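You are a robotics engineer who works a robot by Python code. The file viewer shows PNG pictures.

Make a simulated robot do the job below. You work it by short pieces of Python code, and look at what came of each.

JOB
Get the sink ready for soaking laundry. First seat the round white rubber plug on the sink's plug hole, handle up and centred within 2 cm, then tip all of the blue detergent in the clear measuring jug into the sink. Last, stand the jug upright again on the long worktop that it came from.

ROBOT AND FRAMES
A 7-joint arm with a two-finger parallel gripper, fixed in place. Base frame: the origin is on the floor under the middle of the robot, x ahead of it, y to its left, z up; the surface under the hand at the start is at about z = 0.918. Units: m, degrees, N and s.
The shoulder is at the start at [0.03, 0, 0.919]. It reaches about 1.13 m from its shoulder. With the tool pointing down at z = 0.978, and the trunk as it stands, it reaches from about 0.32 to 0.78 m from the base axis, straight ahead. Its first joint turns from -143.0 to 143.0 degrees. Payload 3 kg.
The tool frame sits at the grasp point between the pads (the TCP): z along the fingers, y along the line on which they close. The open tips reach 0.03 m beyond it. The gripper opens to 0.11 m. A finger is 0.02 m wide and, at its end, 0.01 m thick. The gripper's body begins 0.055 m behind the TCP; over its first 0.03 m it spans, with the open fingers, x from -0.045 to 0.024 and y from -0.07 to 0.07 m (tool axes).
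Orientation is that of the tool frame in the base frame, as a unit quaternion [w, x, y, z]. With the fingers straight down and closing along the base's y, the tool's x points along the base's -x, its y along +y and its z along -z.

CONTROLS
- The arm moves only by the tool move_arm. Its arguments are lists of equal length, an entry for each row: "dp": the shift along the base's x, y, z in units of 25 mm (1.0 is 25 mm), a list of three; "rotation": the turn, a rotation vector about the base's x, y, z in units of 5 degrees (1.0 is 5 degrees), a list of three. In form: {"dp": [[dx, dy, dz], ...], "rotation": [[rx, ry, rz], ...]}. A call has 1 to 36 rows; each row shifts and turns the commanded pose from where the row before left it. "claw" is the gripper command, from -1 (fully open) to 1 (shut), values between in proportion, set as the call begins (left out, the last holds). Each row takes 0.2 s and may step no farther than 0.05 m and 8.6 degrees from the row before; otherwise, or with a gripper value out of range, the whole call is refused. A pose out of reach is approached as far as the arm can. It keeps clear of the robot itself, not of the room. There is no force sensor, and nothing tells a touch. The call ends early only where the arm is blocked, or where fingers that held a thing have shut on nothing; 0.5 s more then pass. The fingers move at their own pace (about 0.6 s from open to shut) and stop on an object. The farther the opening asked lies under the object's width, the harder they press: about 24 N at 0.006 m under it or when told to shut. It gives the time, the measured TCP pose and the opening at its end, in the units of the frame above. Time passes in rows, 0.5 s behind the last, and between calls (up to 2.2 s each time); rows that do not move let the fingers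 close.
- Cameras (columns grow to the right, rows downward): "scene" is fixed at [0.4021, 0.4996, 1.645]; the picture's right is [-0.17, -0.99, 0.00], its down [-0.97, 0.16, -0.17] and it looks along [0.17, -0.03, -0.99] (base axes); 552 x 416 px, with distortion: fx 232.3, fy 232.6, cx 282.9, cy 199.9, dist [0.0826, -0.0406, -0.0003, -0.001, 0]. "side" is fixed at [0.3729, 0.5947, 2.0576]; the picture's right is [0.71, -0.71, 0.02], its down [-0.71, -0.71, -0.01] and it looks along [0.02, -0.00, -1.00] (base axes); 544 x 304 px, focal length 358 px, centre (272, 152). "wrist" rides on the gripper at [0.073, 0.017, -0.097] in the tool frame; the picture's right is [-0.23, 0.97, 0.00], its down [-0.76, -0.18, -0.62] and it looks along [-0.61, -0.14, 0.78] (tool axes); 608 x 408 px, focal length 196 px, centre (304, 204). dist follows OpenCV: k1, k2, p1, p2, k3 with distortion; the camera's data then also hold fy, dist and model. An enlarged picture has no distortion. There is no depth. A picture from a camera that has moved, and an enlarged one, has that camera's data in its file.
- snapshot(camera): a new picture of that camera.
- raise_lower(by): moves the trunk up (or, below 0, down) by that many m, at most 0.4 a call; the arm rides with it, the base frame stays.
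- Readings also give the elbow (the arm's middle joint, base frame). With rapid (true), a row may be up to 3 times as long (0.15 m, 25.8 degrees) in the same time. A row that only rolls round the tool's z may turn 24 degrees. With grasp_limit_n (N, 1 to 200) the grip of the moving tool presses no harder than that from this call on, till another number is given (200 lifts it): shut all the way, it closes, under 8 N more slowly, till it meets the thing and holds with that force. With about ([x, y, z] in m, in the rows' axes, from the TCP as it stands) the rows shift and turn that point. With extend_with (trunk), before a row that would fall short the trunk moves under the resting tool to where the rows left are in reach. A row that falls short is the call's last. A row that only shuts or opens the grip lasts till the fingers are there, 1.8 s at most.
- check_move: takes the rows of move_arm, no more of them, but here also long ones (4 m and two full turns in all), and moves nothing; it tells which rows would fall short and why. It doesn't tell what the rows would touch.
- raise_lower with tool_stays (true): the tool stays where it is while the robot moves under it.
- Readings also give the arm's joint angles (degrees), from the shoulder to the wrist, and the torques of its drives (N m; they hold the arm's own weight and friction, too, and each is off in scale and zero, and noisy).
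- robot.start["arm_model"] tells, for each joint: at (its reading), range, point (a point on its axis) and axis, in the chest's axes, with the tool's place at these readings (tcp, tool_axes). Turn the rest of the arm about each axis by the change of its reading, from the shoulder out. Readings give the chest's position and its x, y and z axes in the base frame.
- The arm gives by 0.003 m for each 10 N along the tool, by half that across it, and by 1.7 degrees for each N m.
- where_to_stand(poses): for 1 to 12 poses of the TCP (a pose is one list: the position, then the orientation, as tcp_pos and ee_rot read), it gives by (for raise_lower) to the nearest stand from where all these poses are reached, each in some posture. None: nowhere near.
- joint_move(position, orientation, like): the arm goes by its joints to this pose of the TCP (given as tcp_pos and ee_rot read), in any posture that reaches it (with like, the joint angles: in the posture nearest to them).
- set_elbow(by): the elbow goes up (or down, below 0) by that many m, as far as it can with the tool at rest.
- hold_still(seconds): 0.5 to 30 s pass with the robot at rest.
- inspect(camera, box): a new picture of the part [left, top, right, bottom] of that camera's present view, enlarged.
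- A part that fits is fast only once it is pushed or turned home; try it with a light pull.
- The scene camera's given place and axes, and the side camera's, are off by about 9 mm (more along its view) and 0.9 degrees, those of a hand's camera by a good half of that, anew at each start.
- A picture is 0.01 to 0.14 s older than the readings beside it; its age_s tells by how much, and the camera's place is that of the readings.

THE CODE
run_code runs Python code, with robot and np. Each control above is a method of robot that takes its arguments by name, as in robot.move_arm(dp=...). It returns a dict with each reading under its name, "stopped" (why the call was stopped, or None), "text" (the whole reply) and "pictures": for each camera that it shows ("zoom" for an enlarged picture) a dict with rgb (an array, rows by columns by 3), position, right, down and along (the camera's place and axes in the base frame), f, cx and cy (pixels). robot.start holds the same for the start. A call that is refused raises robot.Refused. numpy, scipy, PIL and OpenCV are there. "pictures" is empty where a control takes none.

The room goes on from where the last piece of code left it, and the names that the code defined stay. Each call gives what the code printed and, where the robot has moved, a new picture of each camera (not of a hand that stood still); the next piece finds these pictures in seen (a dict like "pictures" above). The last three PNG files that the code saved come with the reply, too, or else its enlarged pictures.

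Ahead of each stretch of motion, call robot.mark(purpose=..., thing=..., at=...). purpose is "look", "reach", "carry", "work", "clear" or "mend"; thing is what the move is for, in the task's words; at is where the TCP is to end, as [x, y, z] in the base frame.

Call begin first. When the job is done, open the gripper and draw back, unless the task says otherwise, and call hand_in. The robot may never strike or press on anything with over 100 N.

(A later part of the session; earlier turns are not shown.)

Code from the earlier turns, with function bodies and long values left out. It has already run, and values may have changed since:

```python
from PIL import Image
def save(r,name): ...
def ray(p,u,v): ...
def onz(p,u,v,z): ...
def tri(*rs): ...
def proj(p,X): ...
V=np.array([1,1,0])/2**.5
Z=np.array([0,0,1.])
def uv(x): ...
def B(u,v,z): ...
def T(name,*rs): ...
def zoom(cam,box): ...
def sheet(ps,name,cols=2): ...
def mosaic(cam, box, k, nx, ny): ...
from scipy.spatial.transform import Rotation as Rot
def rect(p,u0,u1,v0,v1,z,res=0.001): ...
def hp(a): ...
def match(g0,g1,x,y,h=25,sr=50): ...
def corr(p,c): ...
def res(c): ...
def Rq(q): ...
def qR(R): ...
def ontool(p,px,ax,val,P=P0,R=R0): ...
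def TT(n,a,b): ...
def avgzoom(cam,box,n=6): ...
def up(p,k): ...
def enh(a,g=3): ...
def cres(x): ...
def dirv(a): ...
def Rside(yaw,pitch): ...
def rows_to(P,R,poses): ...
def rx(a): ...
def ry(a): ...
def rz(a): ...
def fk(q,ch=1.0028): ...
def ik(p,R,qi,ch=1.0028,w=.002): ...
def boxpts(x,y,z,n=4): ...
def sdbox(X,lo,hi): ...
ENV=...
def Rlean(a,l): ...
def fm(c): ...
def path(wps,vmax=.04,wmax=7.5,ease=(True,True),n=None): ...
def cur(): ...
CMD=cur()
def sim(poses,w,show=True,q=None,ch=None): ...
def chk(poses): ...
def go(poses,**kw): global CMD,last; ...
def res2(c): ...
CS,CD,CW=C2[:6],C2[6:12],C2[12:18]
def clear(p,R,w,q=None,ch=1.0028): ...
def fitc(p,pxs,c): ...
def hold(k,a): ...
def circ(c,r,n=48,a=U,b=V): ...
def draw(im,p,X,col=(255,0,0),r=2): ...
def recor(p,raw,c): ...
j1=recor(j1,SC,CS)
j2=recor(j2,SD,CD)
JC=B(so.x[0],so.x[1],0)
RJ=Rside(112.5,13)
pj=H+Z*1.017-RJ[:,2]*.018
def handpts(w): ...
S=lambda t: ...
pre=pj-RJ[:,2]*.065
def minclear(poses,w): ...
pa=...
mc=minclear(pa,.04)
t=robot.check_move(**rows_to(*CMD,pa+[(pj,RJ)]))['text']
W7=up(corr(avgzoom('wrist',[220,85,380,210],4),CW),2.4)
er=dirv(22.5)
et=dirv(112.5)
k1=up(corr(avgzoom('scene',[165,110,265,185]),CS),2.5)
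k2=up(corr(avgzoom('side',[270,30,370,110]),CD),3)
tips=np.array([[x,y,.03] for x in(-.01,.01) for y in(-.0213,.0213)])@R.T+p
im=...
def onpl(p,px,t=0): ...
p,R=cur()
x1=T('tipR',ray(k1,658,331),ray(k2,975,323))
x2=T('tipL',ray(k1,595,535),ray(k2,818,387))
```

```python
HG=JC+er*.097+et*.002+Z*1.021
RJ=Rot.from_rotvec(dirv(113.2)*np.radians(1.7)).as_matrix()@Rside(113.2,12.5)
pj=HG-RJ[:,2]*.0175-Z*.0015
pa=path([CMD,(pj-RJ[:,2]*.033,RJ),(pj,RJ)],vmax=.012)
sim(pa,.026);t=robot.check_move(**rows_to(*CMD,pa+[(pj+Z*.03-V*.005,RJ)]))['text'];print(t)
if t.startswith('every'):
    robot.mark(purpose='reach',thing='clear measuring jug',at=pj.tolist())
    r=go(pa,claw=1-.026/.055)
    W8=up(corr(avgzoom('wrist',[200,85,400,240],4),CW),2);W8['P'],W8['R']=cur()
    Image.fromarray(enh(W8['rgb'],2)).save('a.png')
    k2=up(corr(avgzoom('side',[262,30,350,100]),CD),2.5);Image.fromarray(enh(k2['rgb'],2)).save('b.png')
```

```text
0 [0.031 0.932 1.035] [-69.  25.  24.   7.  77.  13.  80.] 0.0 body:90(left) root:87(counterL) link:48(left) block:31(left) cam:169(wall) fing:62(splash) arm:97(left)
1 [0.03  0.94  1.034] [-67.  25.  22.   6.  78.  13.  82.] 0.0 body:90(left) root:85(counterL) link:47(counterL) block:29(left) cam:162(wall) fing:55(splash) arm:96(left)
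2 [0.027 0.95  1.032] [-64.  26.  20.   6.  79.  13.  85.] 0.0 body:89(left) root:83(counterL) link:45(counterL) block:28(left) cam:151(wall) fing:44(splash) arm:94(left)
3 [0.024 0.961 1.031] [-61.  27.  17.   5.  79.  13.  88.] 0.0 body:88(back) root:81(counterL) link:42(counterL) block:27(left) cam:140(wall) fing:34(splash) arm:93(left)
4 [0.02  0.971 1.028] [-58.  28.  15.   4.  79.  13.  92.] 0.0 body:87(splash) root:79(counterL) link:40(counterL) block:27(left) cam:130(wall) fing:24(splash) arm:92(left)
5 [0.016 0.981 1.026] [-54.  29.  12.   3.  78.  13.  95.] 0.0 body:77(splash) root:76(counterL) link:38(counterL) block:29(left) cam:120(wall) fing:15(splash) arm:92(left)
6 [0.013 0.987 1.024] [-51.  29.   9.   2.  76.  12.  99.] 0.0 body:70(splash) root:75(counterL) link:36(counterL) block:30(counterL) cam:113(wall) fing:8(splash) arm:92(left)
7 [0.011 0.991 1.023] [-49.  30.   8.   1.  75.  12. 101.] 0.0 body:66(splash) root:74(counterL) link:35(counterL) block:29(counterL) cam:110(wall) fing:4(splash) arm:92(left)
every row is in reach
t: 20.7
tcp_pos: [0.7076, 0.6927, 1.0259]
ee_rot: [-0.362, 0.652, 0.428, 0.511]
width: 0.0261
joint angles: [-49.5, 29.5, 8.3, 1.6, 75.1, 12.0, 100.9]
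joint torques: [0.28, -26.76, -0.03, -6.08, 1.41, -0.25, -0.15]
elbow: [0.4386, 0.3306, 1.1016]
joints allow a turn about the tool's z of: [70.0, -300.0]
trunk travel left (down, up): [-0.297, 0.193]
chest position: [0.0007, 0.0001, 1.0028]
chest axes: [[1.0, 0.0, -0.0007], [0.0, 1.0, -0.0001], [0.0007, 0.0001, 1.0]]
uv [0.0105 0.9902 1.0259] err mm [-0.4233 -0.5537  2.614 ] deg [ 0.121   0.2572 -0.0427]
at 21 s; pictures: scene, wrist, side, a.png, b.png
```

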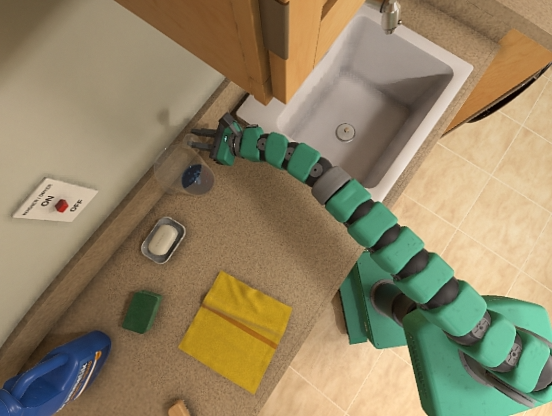

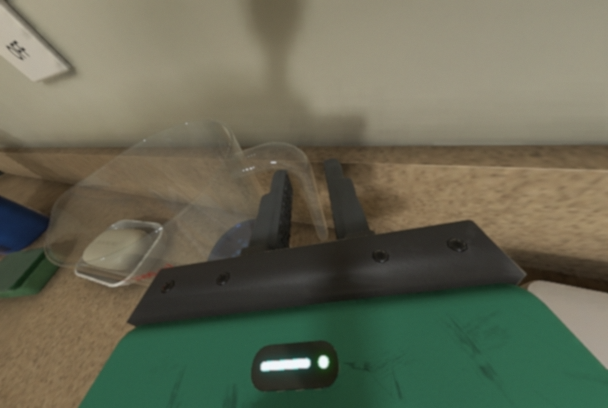

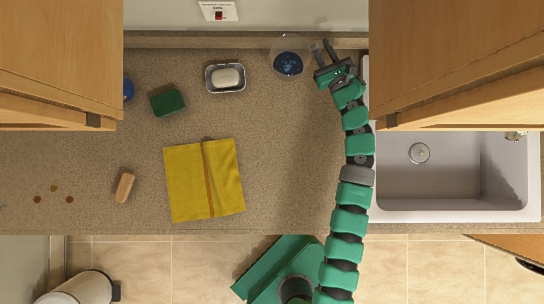

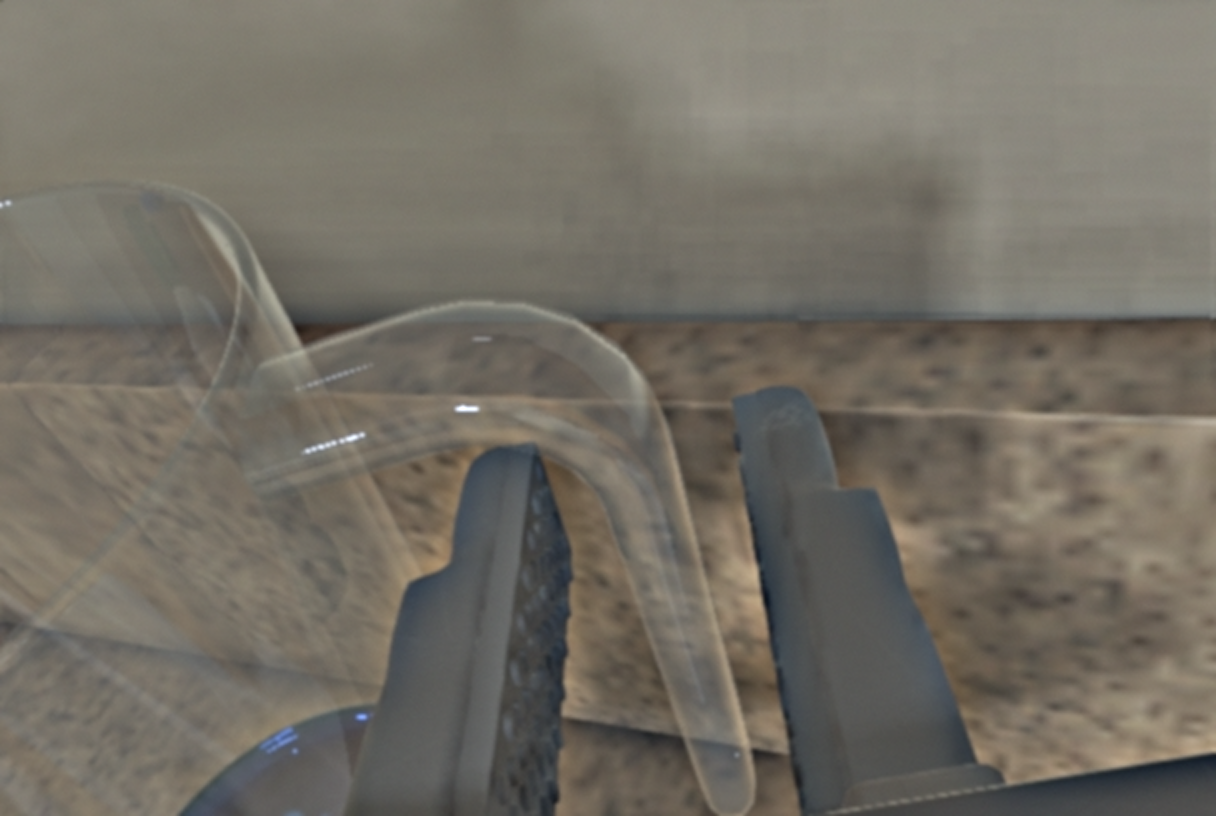

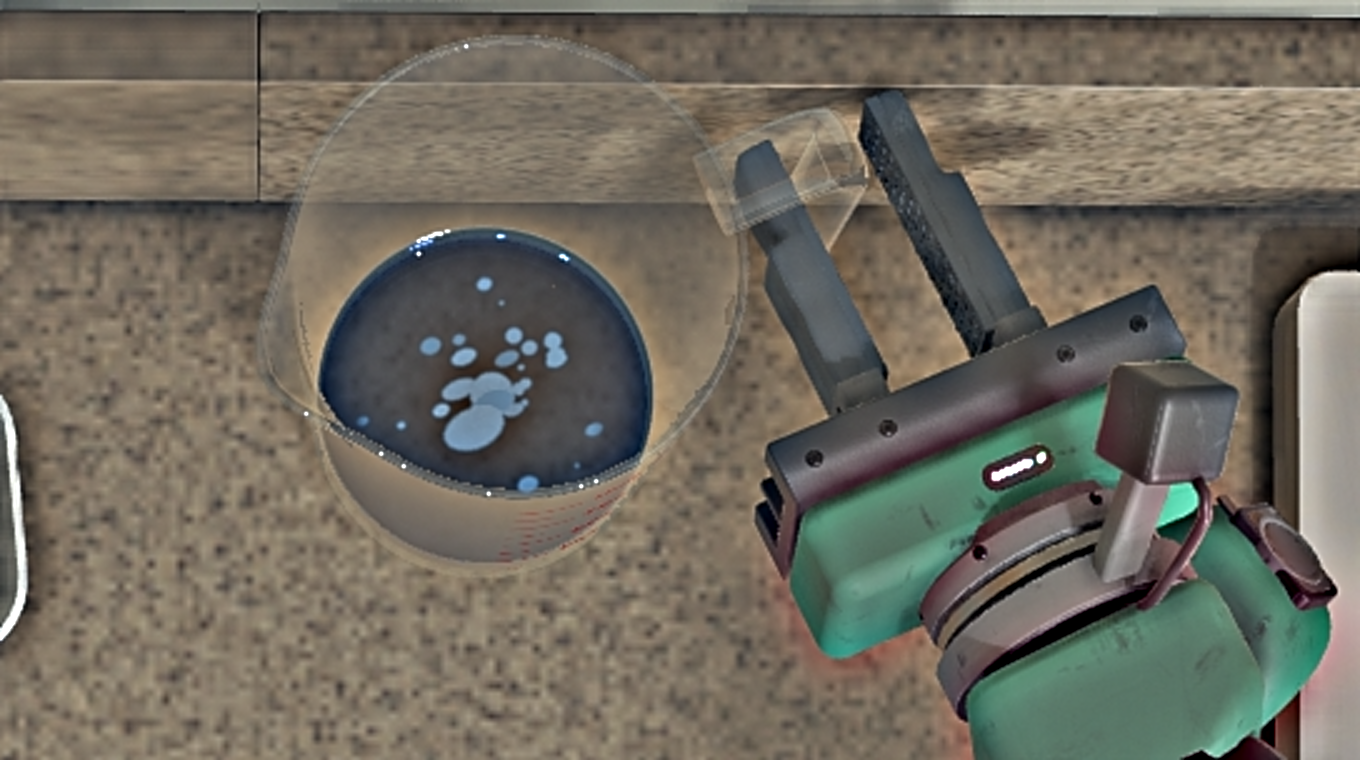

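```python
r=go([CMD],claw=1)
PG,RGj=cur();CMDG=CMD
W9=up(corr(avgzoom('wrist',[30,85,400,300],4),CW),2.4);W9['P'],W9['R']=cur()
Image.fromarray(enh(W9['rgb'],2)).save('a.png')
k2=up(corr(avgzoom('side',[262,30,350,100]),CD),2.5);Image.fromarray(enh(k2['rgb'],2)).save('b.png')
```

```text
t: 21.2
tcp_pos: [0.7097, 0.6929, 1.0243]
ee_rot: [-0.362, 0.652, 0.428, 0.51]
width: 0.0093
joint angles: [-49.1, 29.5, 8.0, 1.5, 74.9, 11.9, 101.3]
joint torques: [1.24, -27.79, 0.57, -6.86, 1.33, -0.03, -0.07]
elbow: [0.4328, 0.3327, 1.1004]
joints allow a turn about the tool's z of: [70.0, -300.0]
trunk travel left (down, up): [-0.297, 0.193]
chest position: [0.0008, 0.0002, 1.0028]
chest axes: [[1.0, 0.0, -0.0008], [0.0, 1.0, -0.0001], [0.0008, 0.0001, 1.0]]
uv [0.0119 0.9918 1.0243] err mm [0.9202 1.0726 1.014 ] deg [ 0.0718  0.332  -0.0014]
at 21 s; pictures: scene, wrist, side, a.png, b.png
```

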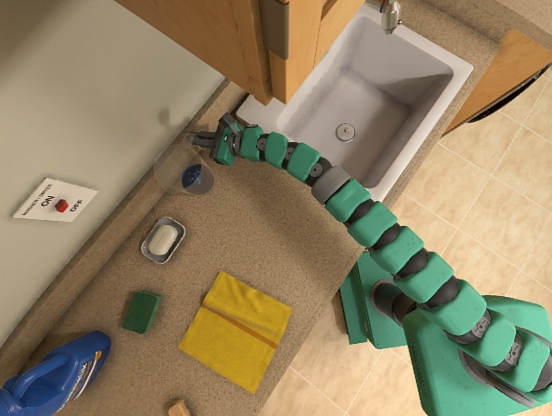

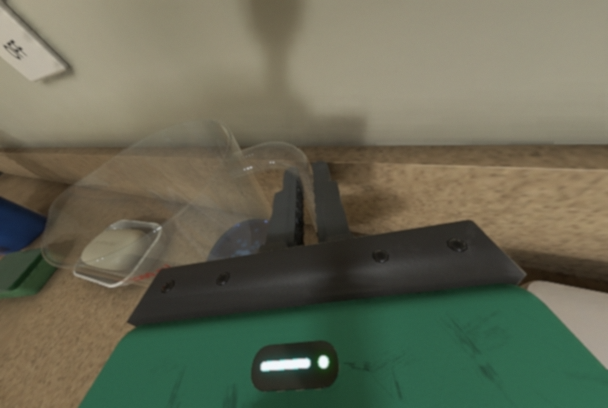

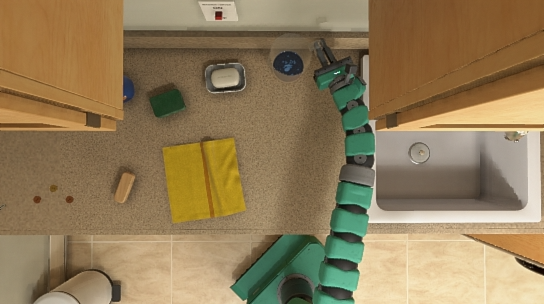

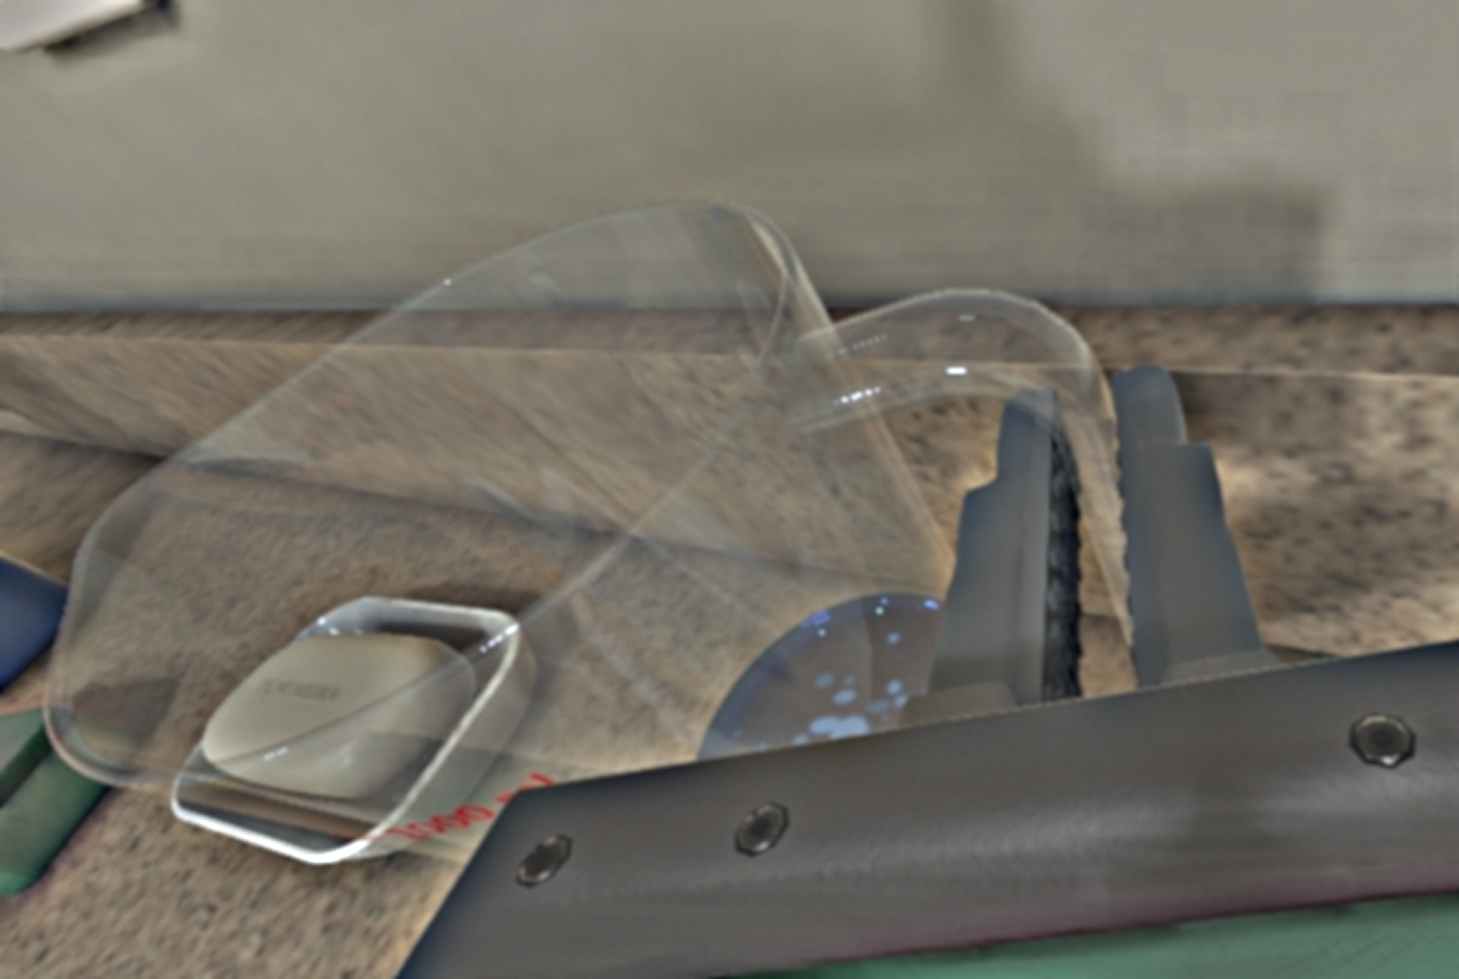

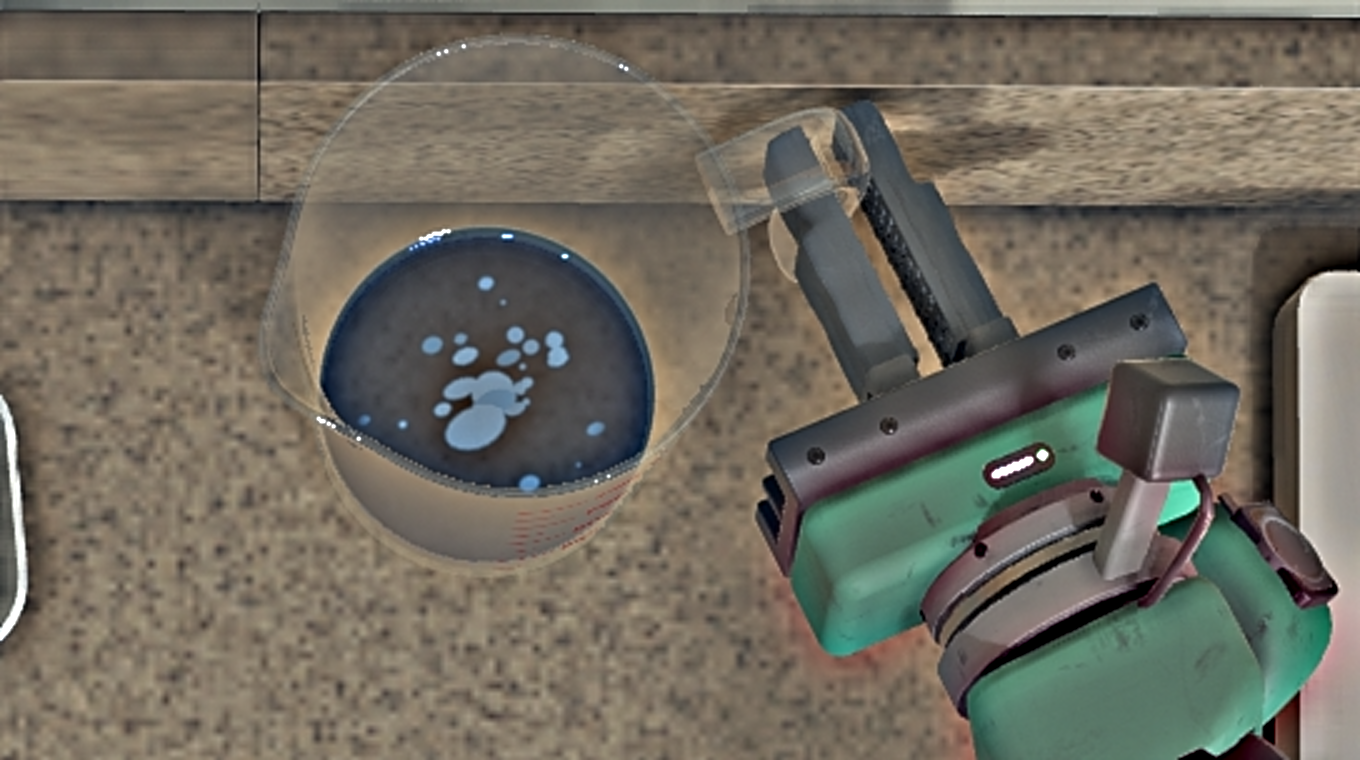

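```python
JA=JC+er*.002+et*.002
jw=np.vstack([circ(JA+Z*z,rad,16) for z,rad in((.918,.05),(.99,.056),(1.064,.061))]+[[JA-er*.072+Z*1.06,JA+er*.097+Z*.955]])
JT=(jw-PG)@RGj;LIP=(JA-er*.072+Z*1.06-PG)@RGj
_hp2=handpts
def handpts(w):
    d=_hp2(w);d['jug']=JT;return d
RJ0=CMDG[1]
def Rjug(yaw,tilt):
    return rz(np.radians(yaw-113.2))@Rot.from_rotvec(-dirv(113.2)*np.radians(tilt)).as_matrix()@RJ0
def atlip(l,yaw,tilt): R=Rjug(yaw,tilt);return (l-R@LIP,R)
p1=path([CMD,(CMD[0]+B(.001,-.008,.022),RJ0),(CMD[0]+B(.015,-.055,.055),RJ0)],vmax=.018)
p2=path([p1[-1],(B(.14,.80,1.11),Rjug(108,0)),(B(.32,.68,1.11),Rjug(101,6)),atlip(B(.275,.645,1.06),98,30)],vmax=.035)
p3=path([p2[-1],atlip(B(.30,.645,.955),98,62),atlip(B(.33,.645,.895),98,90),atlip(B(.345,.645,.87),98,120)],vmax=.03,wmax=5)
q=sim(p1,.01);q=sim(p2,.01,q=q);q=sim(p3,.01,q=q)
chk(p1[::2]+p2[::2]+p3[::2]+p3[-1:])
```

```text
.029] [-50.  29.   8.   2.  75.  12. 101.] 0.0 body:69(splash) root:79(counterL) link:41(counterL) block:35(counterL) cam:111(wall) fing:9(splash) jug:4(counterL) arm:97(left)
1 [0.012 0.986 1.04 ] [-51.  29.  10.   2.  75.  12. 100.] 0.0 body:75(splash) root:90(counterL) link:51(counterL) block:42(left) cam:115(wall) fing:14(splash) jug:9(splash) arm:106(left)
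2 [0.013 0.977 1.054] [-55.  27.  12.   3.  75.  12.  97.] 0.0 body:87(splash) root:104(counterL) link:65(counterL) block:52(left) cam:124(wall) fing:29(splash) jug:18(splash) arm:118(left)
3 [0.016 0.965 1.065] [-58.  26.  15.   5.  75.  13.  94.] 0.0 body:101(splash) root:115(counterL) link:76(counterL) block:61(left) cam:136(wall) fing:45(splash) jug:32(splash) arm:128(left)
4 [0.021 0.951 1.073] [-62.  25.  18.   6.  74.  13.  90.] 0.0 body:117(splash) root:123(counterL) link:82(left) block:66(left) cam:149(wall) fing:61(splash) jug:48(counterL) arm:134(left)
5 [0.024 0.941 1.077] [-64.  24.  20.   7.  74.  13.  88.] 0.0 body:128(splash) root:127(left) link:83(left) block:67(left) cam:160(wall) fing:71(splash) jug:52(counterL) arm:137(left)
6 [0.026 0.936 1.078] [-65.  24.  21.   7.  73.  13.  86.] 0.0 body:130(back) root:128(left) link:84(left) block:68(left) cam:165(wall) fing:76(splash) jug:53(counterL) arm:138(left)
0 [0.032 0.926 1.081] [-67.  23.  22.   8.  72.  13.  84.] 0.0 body:131(left) root:127(left) link:84(left) block:68(left) cam:174(cab) fing:86(splash) jug:56(counterL) arm:138(left)
1 [0.046 0.907 1.087] [-69.  21.  25.   9.  69.  13.  80.] 0.0 body:133(back) root:126(left) link:83(left) block:69(left) cam:168(cab) fing:106(splash) jug:62(counterL) arm:140(left)
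2 [0.066 0.88  1.095] [-71.  19.  29.  11.  65.  12.  76.] 0.0 body:139(left) root:126(left) link:84(left) block:75(left) cam:160(cab) fing:133(splash) jug:70(counterL) arm:143(left)
3 [0.087 0.854 1.102] [-70.  16.  31.  12.  60.  11.  72.] 0.0 body:146(left) root:128(left) link:88(left) block:82(left) cam:153(cab) fing:153(left) jug:76(counterL) arm:147(left)
4 [0.111 0.828 1.108] [-68.  14.  33.  14.  57.  10.  68.] 0.0 body:151(left) root:132(left) link:93(left) block:88(left) cam:148(cab) fing:151(left) jug:82(counterL) arm:151(left)
5 [0.135 0.804 1.11 ] [-65.  12.  35.  15.  54.   9.  65.] 0.0 body:154(left) root:134(left) link:96(left) block:93(left) cam:146(cab) fing:150(left) jug:85(counterL) arm:153(left)
6 [0.161 0.781 1.11 ] [-62.  11.  36.  17.  51.   9.  64.] 0.0 body:154(left) root:135(left) link:96(left) block:102(left) cam:147(cab) fing:149(left) jug:70(left) arm:153(left)
7 [0.188 0.759 1.11 ] [-56.  10.  36.  18.  50.   8.  62.] 0.0 body:151(tap) root:136(left) link:99(left) block:115(left) cam:153(cab) fing:149(left) jug:61(left) arm:155(left)
8 [0.215 0.738 1.11 ] [-51.  10.  36.  19.  50.   8.  60.] 0.0 body:132(tap) root:138(left) link:107(left) block:106(tap) cam:146(tap) fing:151(left) jug:61(left) arm:156(tap)
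9 [0.244 0.719 1.11 ] [-47.  10.  36.  20.  48.   9.  60.] 0.0 body:111(tap) root:146(left) link:108(front) block:101(tap) cam:132(tap) fing:153(taph) jug:60(left) arm:146(tap)
10 [0.274 0.701 1.11 ] [-43.   9.  36.  20.  46.   9.  59.] 0.0 body:92(tap) root:132(tap) link:105(front) block:104(front) cam:123(tap) fing:134(tap) jug:57(left) arm:139(tap)
11 [0.305 0.686 1.11 ] [-40.   9.  36.  20.  44.   9.  58.] 0.0 body:82(tap) root:119(tap) link:101(front) block:105(front) cam:118(tap) fing:105(tap) jug:49(left) arm:135(tap)
12 [0.337 0.674 1.11 ] [-38.  10.  36.  20.  43.  10.  54.] 0.0 body:82(tap) root:111(tap) link:98(front) block:108(front) cam:119(tap) fing:72(tap) jug:42(left) arm:134(tap)
13 [0.37  0.664 1.111] [-37.  10.  36.  19.  42.  10.  49.] 0.0 body:91(tap) root:111(tap) link:98(front) block:112(front) cam:125(tap) fing:42(tap) jug:53(tap) arm:136(tap)
14 [0.404 0.656 1.113] [-36.  10.  36.  18.  43.  11.  43.] 0.0 body:101(tap) root:119(tap) link:100(front) block:119(front) cam:130(tap) fing:28(tap) jug:44(tap) arm:142(tap)
15 [0.427 0.651 1.114] [-36.  11.  36.  17.  43.  12.  39.] 0.0 body:106(tap) root:123(tap) link:103(front) block:125(front) cam:134(tap) fing:31(tap) jug:37(tap) arm:146(tap)
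16 [0.439 0.649 1.114] [-36.  11.  36.  16.  44.  13.  37.] 0.0 body:109(tap) root:125(tap) link:104(front) block:129(front) cam:136(tap) fing:33(tap) jug:28(tap) arm:148(tap)
0 [0.438 0.649 1.113] [-36.  11.  36.  16.  45.  12.  34.] 0.0 body:109(tap) root:126(tap) link:103(front) block:129(front) cam:137(tap) fing:33(tap) jug:28(tap) arm:149(tap)
1 [0.436 0.649 1.11 ] [-35.  11.  36.  17.  47.  12.  27.] 0.0 body:110(tap) root:126(tap) link:102(front) block:131(front) cam:139(tap) fing:34(tap) jug:30(tap) arm:148(front)
2 [0.433 0.648 1.106] [-34.  11.  36.  18.  52.  11.  17.] 0.0 body:112(tap) root:127(tap) link:101(front) block:134(front) cam:142(tap) fing:35(tap) jug:34(tap) arm:143(front)
3 [0.429 0.646 1.102] [-33.  11.  36.  19.  56.  11.   7.] 0.0 body:114(tap) root:128(tap) link:100(front) block:137(front) cam:147(tap) fing:36(tap) jug:38(tap) arm:137(front)
4 [0.424 0.645 1.098] [-31.  11.  36.  20.  62.  10.  -5.] 0.0 body:110(front) root:129(front) link:100(front) block:140(front) cam:152(tap) fing:38(tap) jug:43(tap) arm:131(front)
5 [0.419 0.644 1.093] [-30.  11.  36.  21.  68.  10. -16.] 0.0 body:103(front) root:125(front) link:100(front) block:140(front) cam:158(tap) fing:39(tap) jug:46(tap) arm:125(front)
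6 [0.413 0.643 1.089] [-29.  11.  36.  21.  74.  10. -28.] 0.0 body:96(front) root:122(front) link:100(front) block:140(front) cam:165(tap) fing:41(tap) jug:49(tap) arm:119(front)
7 [0.408 0.641 1.085] [-28.  11.  36.  22.  79.  10. -40.] 0.0 body:89(front) root:119(front) link:101(front) block:140(front) cam:172(tap) fing:44(tap) jug:51(tap) arm:113(front)
8 [0.401 0.639 1.081] [-27.  11.  36.  23.  84.  11. -51.] 0.0 body:83(front) root:115(front) link:102(front) block:141(front) cam:175(front) fing:46(tap) jug:52(tap) arm:107(front)
9 [0.393 0.638 1.077] [-26.  11.  36.  24.  89.  11. -62.] 0.0 body:77(front) root:113(front) link:103(front) block:141(front) cam:162(front) fing:49(tap) jug:53(tap) arm:100(front)
10 [0.385 0.636 1.072] [-25.  12.  36.  25.  93.  12. -72.] 0.0 body:72(front) root:110(front) link:104(front) block:141(front) cam:149(front) fing:54(tap) jug:54(tap) arm:94(front)
11 [0.376 0.634 1.068] [-23.  12.  36.  26.  96.  12. -82.] 0.0 body:67(front) root:107(front) link:106(front) block:141(front) cam:136(front) fing:60(tap) jug:56(tap) arm:86(front)
12 [0.367 0.632 1.064] [-22.  12.  36.  27.  99.  13. -91.] 0.0 body:62(front) root:104(front) link:107(front) block:140(front) cam:122(front) fing:67(tap) jug:58(tap) arm:79(front)
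13 [0.357 0.63  1.059] [-22.  12.  36.  27. 101.  14. -99.] 0.0 body:54(front) root:100(front) link:106(front) block:139(front) cam:108(front) fing:76(tap) jug:60(tap) arm:72(front)
14 [0.346 0.628 1.054] [ -21.   13.   36.   28.  102.   15. -108.] 0.0 body:46(front) root:95(front) link:104(front) block:138(front) cam:95(front) fing:87(tap) jug:58(tap) arm:64(front)
15 [0.334 0.626 1.049] [ -20.   13.   36.   29.  103.   15. -116.] 0.0 body:38(front) root:91(front) link:101(front) block:136(front) cam:81(front) fing:98(tap) jug:55(tap) arm:56(front)
16 [0.322 0.624 1.044] [ -19.   13.   36.   30.  104.   16. -123.] 0.0 body:30(front) root:86(front) link:98(front) block:133(front) cam:67(front) fing:96(front) jug:51(tap) arm:49(front)
17 [0.309 0.621 1.039] [ -19.   14.   36.   30.  104.   17. -131.] 0.0 body:23(front) root:81(front) link:95(front) block:131(front) cam:54(front) fing:89(front) jug:48(tap) arm:41(front)
18 [0.299 0.62  1.035] [ -18.   14.   36.   31.  104.   18. -136.] 0.0 body:18(front) root:78(front) link:93(front) block:129(front) cam:44(front) fing:85(front) jug:46(tap) arm:36(front)
19 [0.294 0.619 1.033] [ -18.   14.   36.   31.  104.   18. -139.] 0.0 body:16(front) root:76(front) link:91(front) block:127(front) cam:38(front) fing:83(front) jug:46(tap) arm:33(front)
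every row is in reach
at 21 s; pictures: scene, wrist, side
```

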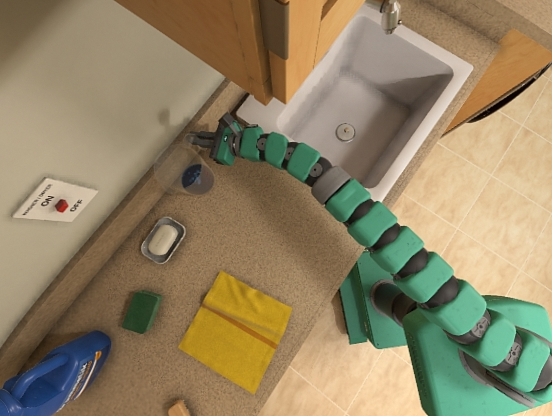

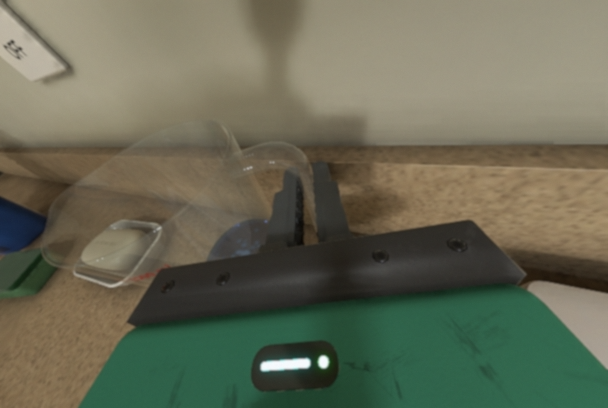

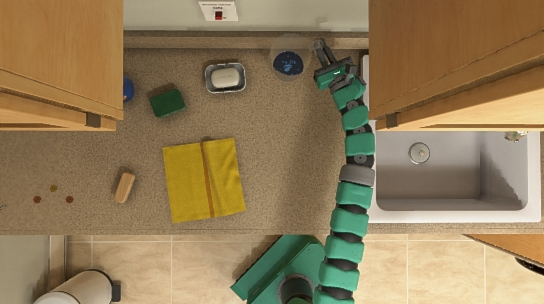

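```python
robot.mark(purpose='carry',thing='clear measuring jug',at=B(.42,.665,1.115).tolist())
r=go(p1)
W10=up(corr(avgzoom('wrist',[30,85,400,300],4),CW),2.4);W10['P'],W10['R']=cur()
Image.fromarray(enh(W10['rgb'],2)).save('a.png')
k2=up(corr(avgzoom('side',[262,35,362,115]),CD),2.5);im=enh(k2['rgb'],2);p,R=cur();draw(im,k2,JT@R.T+p);Image.fromarray(im).save('b.png')
```

```text
t: 23.2
tcp_pos: [0.6795, 0.6432, 1.0803]
ee_rot: [-0.36, 0.651, 0.43, 0.512]
width: 0.0094
joint angles: [-60.4, 22.8, 17.7, 8.4, 77.1, 12.3, 82.3]
joint torques: [1.53, -30.25, -3.13, -10.09, 1.87, 0.47, 0.14]
elbow: [0.4062, 0.2967, 1.1951]
joints allow a turn about the tool's z of: [100.0, -310.0]
trunk travel left (down, up): [-0.297, 0.193]
chest position: [0.0007, 0.0002, 1.0028]
chest axes: [[1.0, 0.0, -0.0007], [0.0, 1.0, -0.0001], [0.0007, 0.0001, 1.0]]
uv [0.0257 0.9353 1.0803] err mm [-0.2912 -0.4252  2.014 ] deg [-0.0549 -0.057  -0.0029]
at 23 s; pictures: scene, wrist, side, a.png, b.png
```

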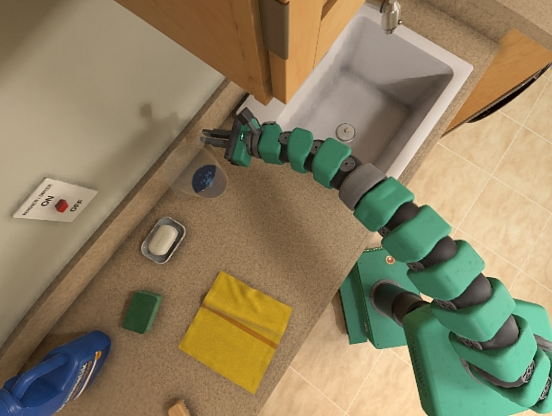

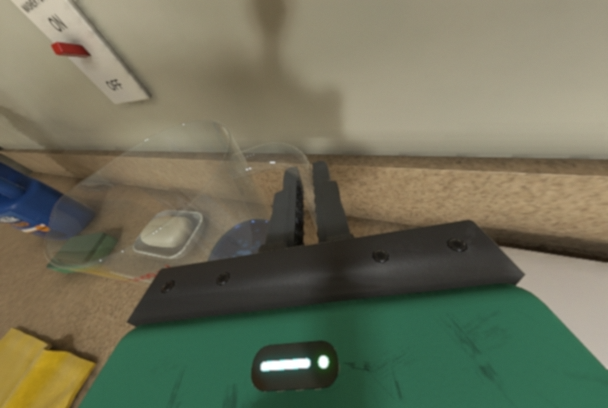

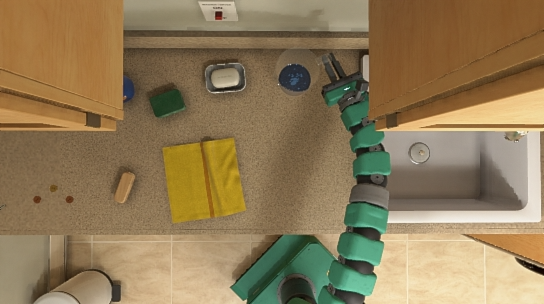

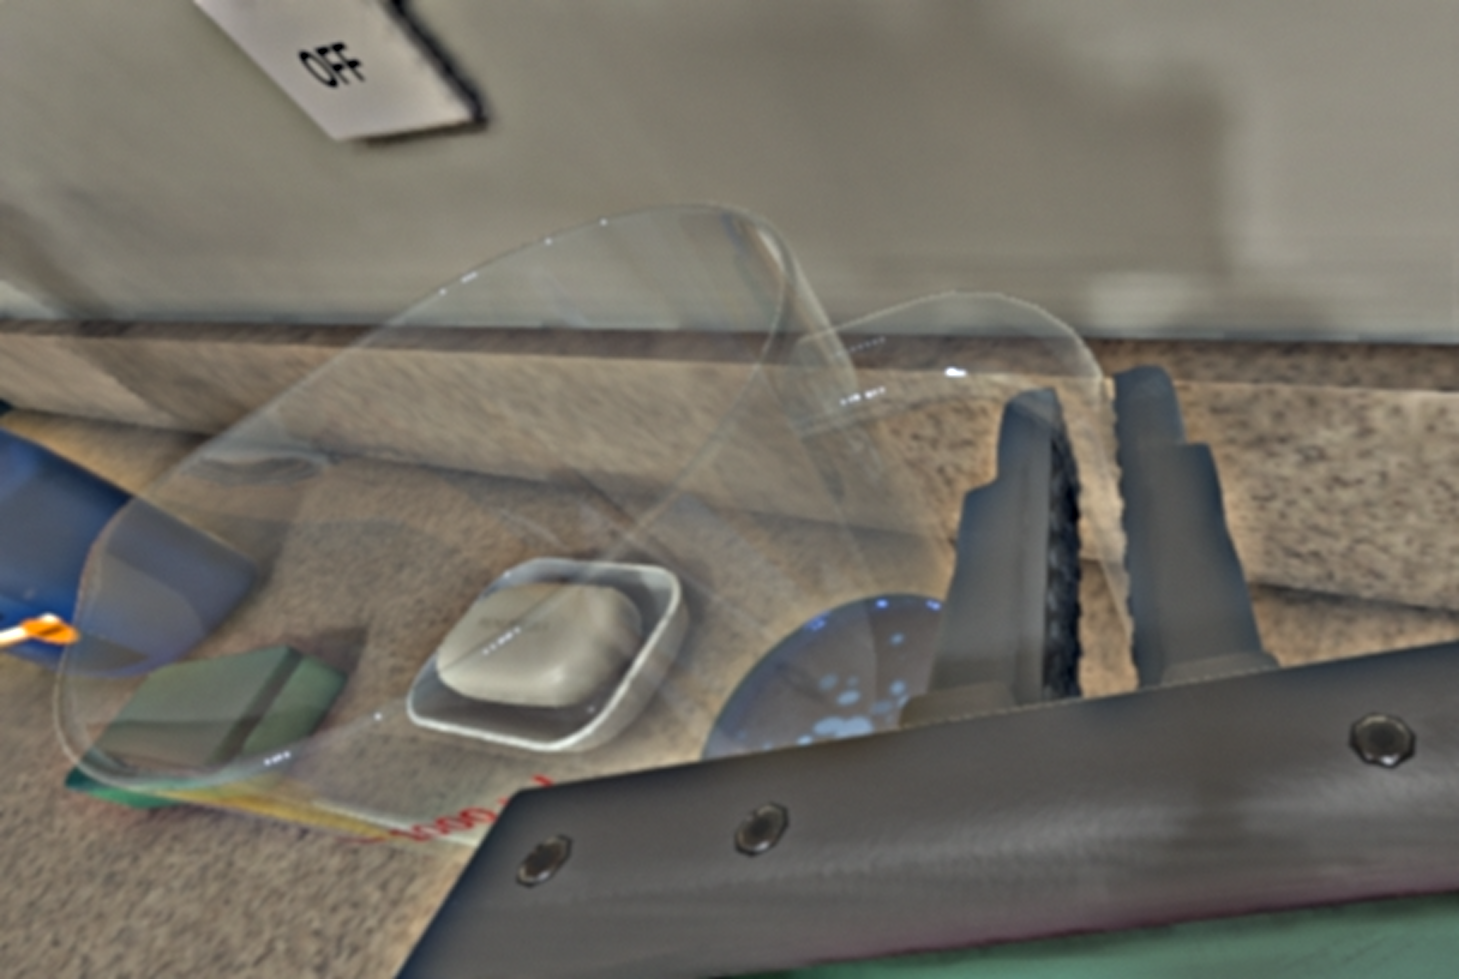

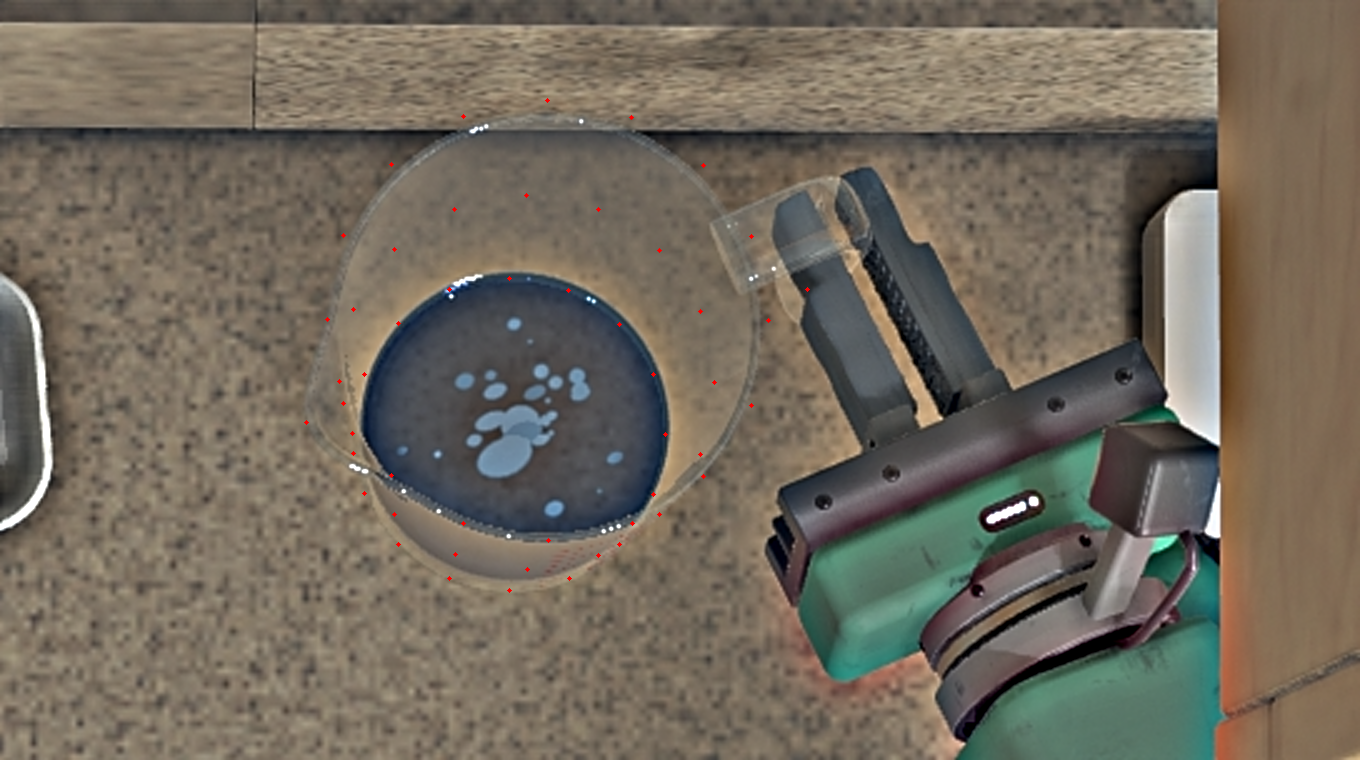

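```python
YW=105
p2=path([CMD,(B(.14,.80,1.105),Rjug(111,0)),(B(.32,.69,1.11),Rjug(107,6)),atlip(B(.258,.63,1.045),YW,35)],vmax=.033,wmax=6)
p3a=path([p2[-1],atlip(B(.295,.638,.965),YW,60),atlip(B(.31,.642,.94),YW,70)],vmax=.03,wmax=6,ease=(True,False))
p3b=path([p3a[-1],atlip(B(.335,.65,.905),YW,92)],vmax=.03,wmax=2.2,ease=(False,False))
p3c=path([p3b[-1],atlip(B(.355,.66,.888),YW,118)],vmax=.03,wmax=4,ease=(False,True))
p3=p3a+p3b+p3c;print(len(p2),len(p3))
q=sim(p2,.01);q=sim(p3,.01,q=q)
chk(p2+p3[1::2]+p3[-1:])
```

```text
19 25
0 [0.032 0.926 1.081] [-62.  22.  19.   9.  77.  12.  80.] 0.0 body:130(back) root:127(left) link:83(left) block:67(left) cam:174(wall) fing:85(splash) jug:55(counterL) arm:138(left)
1 [0.044 0.908 1.085] [-63.  21.  22.  10.  75.  12.  76.] 0.0 body:131(left) root:125(left) link:81(left) block:67(left) cam:171(cab) fing:103(splash) jug:60(counterL) arm:138(left)
2 [0.063 0.882 1.091] [-64.  19.  25.  12.  72.  12.  71.] 0.0 body:134(left) root:123(left) link:80(left) block:71(left) cam:165(cab) fing:129(splash) jug:65(counterL) arm:139(left)
3 [0.083 0.858 1.096] [-64.  17.  27.  14.  69.  12.  67.] 0.0 body:139(left) root:123(left) link:82(left) block:76(left) cam:159(cab) fing:150(back) jug:71(counterL) arm:141(left)
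4 [0.104 0.834 1.101] [-62.  15.  29.  15.  65.  11.  64.] 0.0 body:144(left) root:125(left) link:87(left) block:81(left) cam:155(cab) fing:146(left) jug:75(counterL) arm:144(left)
5 [0.127 0.811 1.104] [-59.  14.  30.  16.  62.  11.  62.] 0.0 body:147(left) root:128(left) link:90(left) block:87(left) cam:152(cab) fing:145(left) jug:79(counterL) arm:147(left)
6 [0.152 0.79  1.106] [-56.  13.  31.  17.  59.  11.  61.] 0.0 body:149(left) root:130(left) link:92(left) block:97(left) cam:150(cab) fing:145(left) jug:71(left) arm:149(left)
7 [0.178 0.771 1.107] [-52.  12.  31.  18.  57.  11.  61.] 0.0 body:151(left) root:132(left) link:96(left) block:111(left) cam:152(cab) fing:146(left) jug:60(left) arm:152(left)
8 [0.204 0.753 1.107] [-49.  12.  32.  18.  55.  11.  62.] 0.0 body:131(tap) root:135(left) link:105(left) block:99(tap) cam:147(tap) fing:148(left) jug:57(left) arm:150(tap)
9 [0.232 0.736 1.108] [-45.  12.  32.  19.  52.  12.  62.] 0.0 body:112(tap) root:142(left) link:113(front) block:84(tap) cam:126(tap) fing:146(taph) jug:58(left) arm:135(tap)
10 [0.26  0.72  1.109] [-42.  12.  32.  19.  50.  13.  63.] 0.0 body:92(tap) root:129(tap) link:108(front) block:79(tap) cam:112(tap) fing:135(tap) jug:57(left) arm:124(tap)
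11 [0.288 0.705 1.109] [-39.  12.  32.  19.  49.  13.  62.] 0.0 body:73(tap) root:111(tap) link:105(front) block:85(tap) cam:103(tap) fing:115(tap) jug:53(left) arm:118(tap)
12 [0.317 0.691 1.11 ] [-37.  12.  32.  18.  47.  14.  60.] 0.0 body:64(tap) root:100(tap) link:104(front) block:99(tap) cam:101(tap) fing:95(tap) jug:45(left) arm:117(tap)
13 [0.344 0.679 1.111] [-36.  12.  32.  18.  45.  14.  55.] 0.0 body:69(tap) root:97(tap) link:101(front) block:112(tap) cam:108(tap) fing:67(tap) jug:46(left) arm:121(tap)
14 [0.365 0.67  1.111] [-35.  12.  33.  18.  44.  14.  50.] 0.0 body:78(tap) root:100(tap) link:100(front) block:120(front) cam:117(tap) fing:47(tap) jug:52(tap) arm:126(tap)
15 [0.383 0.663 1.112] [-35.  12.  34.  17.  43.  14.  44.] 0.0 body:87(tap) root:107(tap) link:101(front) block:125(front) cam:125(tap) fing:33(tap) jug:39(tap) arm:132(tap)
16 [0.399 0.658 1.113] [-35.  12.  34.  17.  43.  15.  38.] 0.0 body:95(tap) root:113(tap) link:103(front) block:131(front) cam:133(tap) fing:27(tap) jug:37(tap) arm:138(tap)
17 [0.41  0.654 1.113] [-35.  12.  35.  16.  43.  15.  34.] 0.0 body:99(tap) root:116(tap) link:105(front) block:135(front) cam:137(tap) fing:28(tap) jug:38(tap) arm:142(tap)
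18 [0.415 0.653 1.113] [-35.  12.  35.  16.  43.  15.  32.] 0.0 body:101(tap) root:117(tap) link:106(front) block:138(front) cam:139(tap) fing:29(tap) jug:38(tap) arm:144(tap)
0 [0.415 0.653 1.112] [-36.  12.  36.  16.  43.  15.  30.] 0.0 body:102(tap) root:117(tap) link:105(front) block:139(front) cam:140(tap) fing:29(tap) jug:38(tap) arm:144(tap)
1 [0.415 0.653 1.108] [-36.  12.  36.  16.  45.  14.  23.] 0.0 body:104(tap) root:118(tap) link:105(front) block:142(front) cam:143(tap) fing:30(tap) jug:37(tap) arm:145(tap)
2 [0.414 0.652 1.104] [-35.  12.  36.  17.  48.  14.  14.] 0.0 body:106(tap) root:119(tap) link:104(front) block:146(front) cam:149(tap) fing:31(tap) jug:36(tap) arm:139(front)
3 [0.413 0.651 1.099] [-34.  12.  36.  18.  52.  13.   3.] 0.0 body:109(tap) root:120(tap) link:104(front) block:147(front) cam:154(tap) fing:32(tap) jug:36(tap) arm:132(front)
4 [0.411 0.65  1.095] [-33.  12.  36.  19.  56.  13.  -7.] 0.0 body:103(front) root:121(tap) link:105(front) block:147(front) cam:160(tap) fing:33(tap) jug:35(tap) arm:126(front)
5 [0.408 0.649 1.091] [-32.  12.  36.  19.  60.  13. -18.] 0.0 body:96(front) root:122(tap) link:106(front) block:148(front) cam:167(tap) fing:34(tap) jug:35(tap) arm:119(front)
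6 [0.402 0.648 1.087] [-30.  12.  36.  20.  65.  13. -29.] 0.0 body:89(front) root:122(front) link:108(front) block:149(front) cam:173(tap) fing:36(tap) jug:35(tap) arm:113(front)
7 [0.399 0.647 1.085] [-30.  12.  36.  21.  66.  13. -34.] 0.0 body:87(front) root:121(front) link:109(front) block:149(front) cam:175(front) fing:38(tap) jug:35(tap) arm:110(front)
8 [0.395 0.646 1.084] [-29.  12.  36.  21.  68.  13. -38.] 0.0 body:86(front) root:121(front) link:110(front) block:150(front) cam:170(front) fing:40(tap) jug:36(tap) arm:108(front)
9 [0.392 0.645 1.083] [-29.  12.  36.  21.  70.  13. -43.] 0.0 body:84(front) root:120(front) link:112(front) block:151(front) cam:165(front) fing:42(tap) jug:36(tap) arm:106(front)
10 [0.388 0.644 1.082] [-28.  12.  36.  22.  72.  13. -47.] 0.0 body:82(front) root:119(front) link:113(front) block:151(front) cam:160(front) fing:44(tap) jug:37(tap) arm:103(front)
11 [0.385 0.644 1.081] [-28.  12.  36.  22.  73.  13. -51.] 0.0 body:80(front) root:119(front) link:114(front) block:152(front) cam:155(front) fing:47(tap) jug:38(tap) arm:101(front)
12 [0.381 0.643 1.079] [-27.  12.  36.  23.  75.  13. -56.] 0.0 body:79(front) root:118(front) link:116(front) block:152(front) cam:150(front) fing:50(tap) jug:38(tap) arm:98(front)
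13 [0.378 0.642 1.078] [-27.  12.  36.  23.  76.  13. -60.] 0.0 body:77(front) root:118(front) link:117(front) block:152(front) cam:145(front) fing:53(tap) jug:39(tap) arm:96(front)
14 [0.374 0.641 1.077] [-26.  12.  36.  23.  78.  13. -64.] 0.0 body:76(front) root:117(front) link:118(front) block:153(front) cam:140(front) fing:56(tap) jug:40(tap) arm:93(front)
15 [0.371 0.64  1.076] [-26.  12.  36.  24.  79.  13. -68.] 0.0 body:74(front) root:117(front) link:120(front) block:153(front) cam:134(front) fing:59(tap) jug:41(tap) arm:91(front)
16 [0.368 0.64  1.075] [-25.  12.  36.  24.  80.  14. -72.] 0.0 body:73(front) root:116(front) link:121(front) block:153(front) cam:129(front) fing:63(tap) jug:42(tap) arm:88(front)
17 [0.36  0.638 1.072] [-25.  12.  36.  25.  82.  14. -79.] 0.0 body:67(front) root:113(front) link:119(front) block:152(front) cam:120(front) fing:69(tap) jug:39(tap) arm:83(front)
18 [0.352 0.637 1.069] [-24.  12.  36.  25.  84.  14. -86.] 0.0 body:61(front) root:110(front) link:118(front) block:151(front) cam:110(front) fing:76(tap) jug:36(tap) arm:78(front)
19 [0.344 0.635 1.066] [-23.  13.  36.  26.  86.  15. -92.] 0.0 body:56(front) root:107(front) link:116(front) block:150(front) cam:100(front) fing:82(tap) jug:32(tap) arm:72(front)
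20 [0.337 0.634 1.062] [-23.  13.  36.  26.  87.  15. -98.] 0.0 body:50(front) root:104(front) link:115(front) block:149(front) cam:91(front) fing:89(tap) jug:29(tap) arm:67(front)
21 [0.329 0.633 1.059] [ -22.   13.   36.   27.   88.   15. -104.] 0.0 body:46(front) root:101(front) link:113(front) block:147(front) cam:82(front) fing:96(tap) jug:26(tap) arm:62(front)
22 [0.321 0.631 1.056] [ -22.   13.   36.   27.   89.   16. -110.] 0.0 body:41(front) root:98(front) link:112(front) block:146(front) cam:72(front) fing:103(tap) jug:24(tap) arm:57(front)
23 [0.316 0.63  1.054] [ -21.   13.   36.   27.   89.   16. -114.] 0.0 body:38(front) root:96(front) link:111(front) block:145(front) cam:65(front) fing:106(front) jug:22(tap) arm:54(front)
24 [0.313 0.63  1.053] [ -21.   13.   36.   28.   89.   16. -116.] 0.0 body:37(front) root:96(front) link:110(front) block:144(front) cam:62(front) fing:105(front) jug:20(tap) arm:52(front)
every row is in reach
at 23 s; pictures: scene, wrist, side
```

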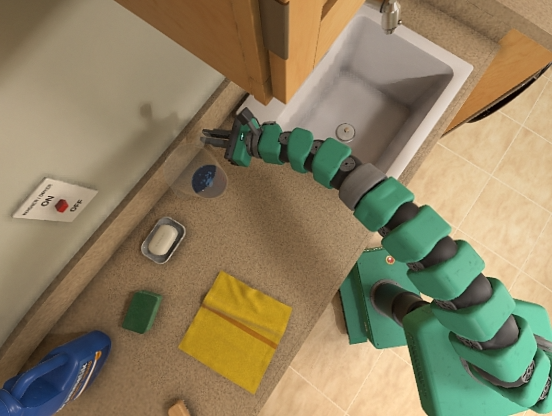

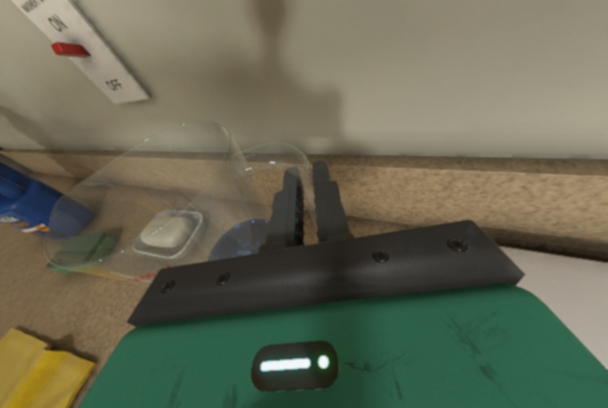

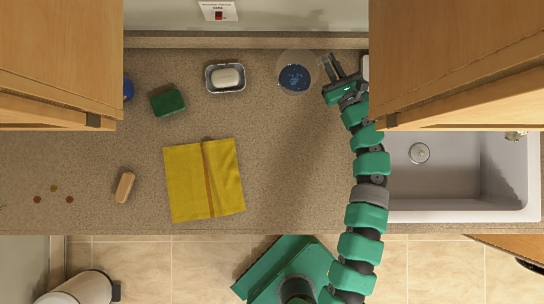

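```python
robot.mark(purpose='carry',thing='clear measuring jug',at=p2[-1][0].tolist())
r=go(p2)
W11=corr(mosaic('wrist',[0,0,608,408],2.4,3,3),CW);W11['P'],W11['R']=cur()
im=W11['rgb'].copy();p,R=cur();draw(im,W11,JT@R.T+p);Image.fromarray(im).save('a.png')
k2=up(corr(zoom('side',[355,115,544,240]),CD),2.5);im=np.clip(k2['rgb'],0,255).astype(np.uint8).copy();draw(im,k2,JT@R.T+p);Image.fromarray(im).save('b.png')
minclear(p3,.01);chk(p3)
```

```text
t: 27.5
tcp_pos: [0.7579, 0.1683, 1.1147]
ee_rot: [-0.108, 0.558, 0.527, 0.631]
width: 0.0094
joint angles: [-25.7, 12.8, 28.5, 18.3, 56.9, 14.7, 26.0]
joint torques: [0.25, -23.33, -7.57, -4.23, 1.82, 1.57, -0.05]
elbow: [0.4132, -0.0773, 1.2656]
joints allow a turn about the tool's z of: [150.0, -200.0]
trunk travel left (down, up): [-0.297, 0.193]
chest position: [0.0005, -0.0001, 0.999]
chest axes: [[1.0, 0.0, -0.0008], [0.0, 1.0, 0.0001], [0.0008, -0.0001, 1.0]]
uv [0.4169 0.6549 1.1147] err mm [1.5051 1.8601 1.4616] deg [ 0.2341  0.1719 -0.0354]
body:37(front) root:96(front) link:104(front) block:139(front) cam:62(front) fing:29(tap) jug:20(tap) arm:52(front) ikerr 0.0 [ -21.   13.   36.   28.   89.   16. -116.]
every row is in reach
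at 27 s; pictures: scene, wrist, side, a.png, b.png
```

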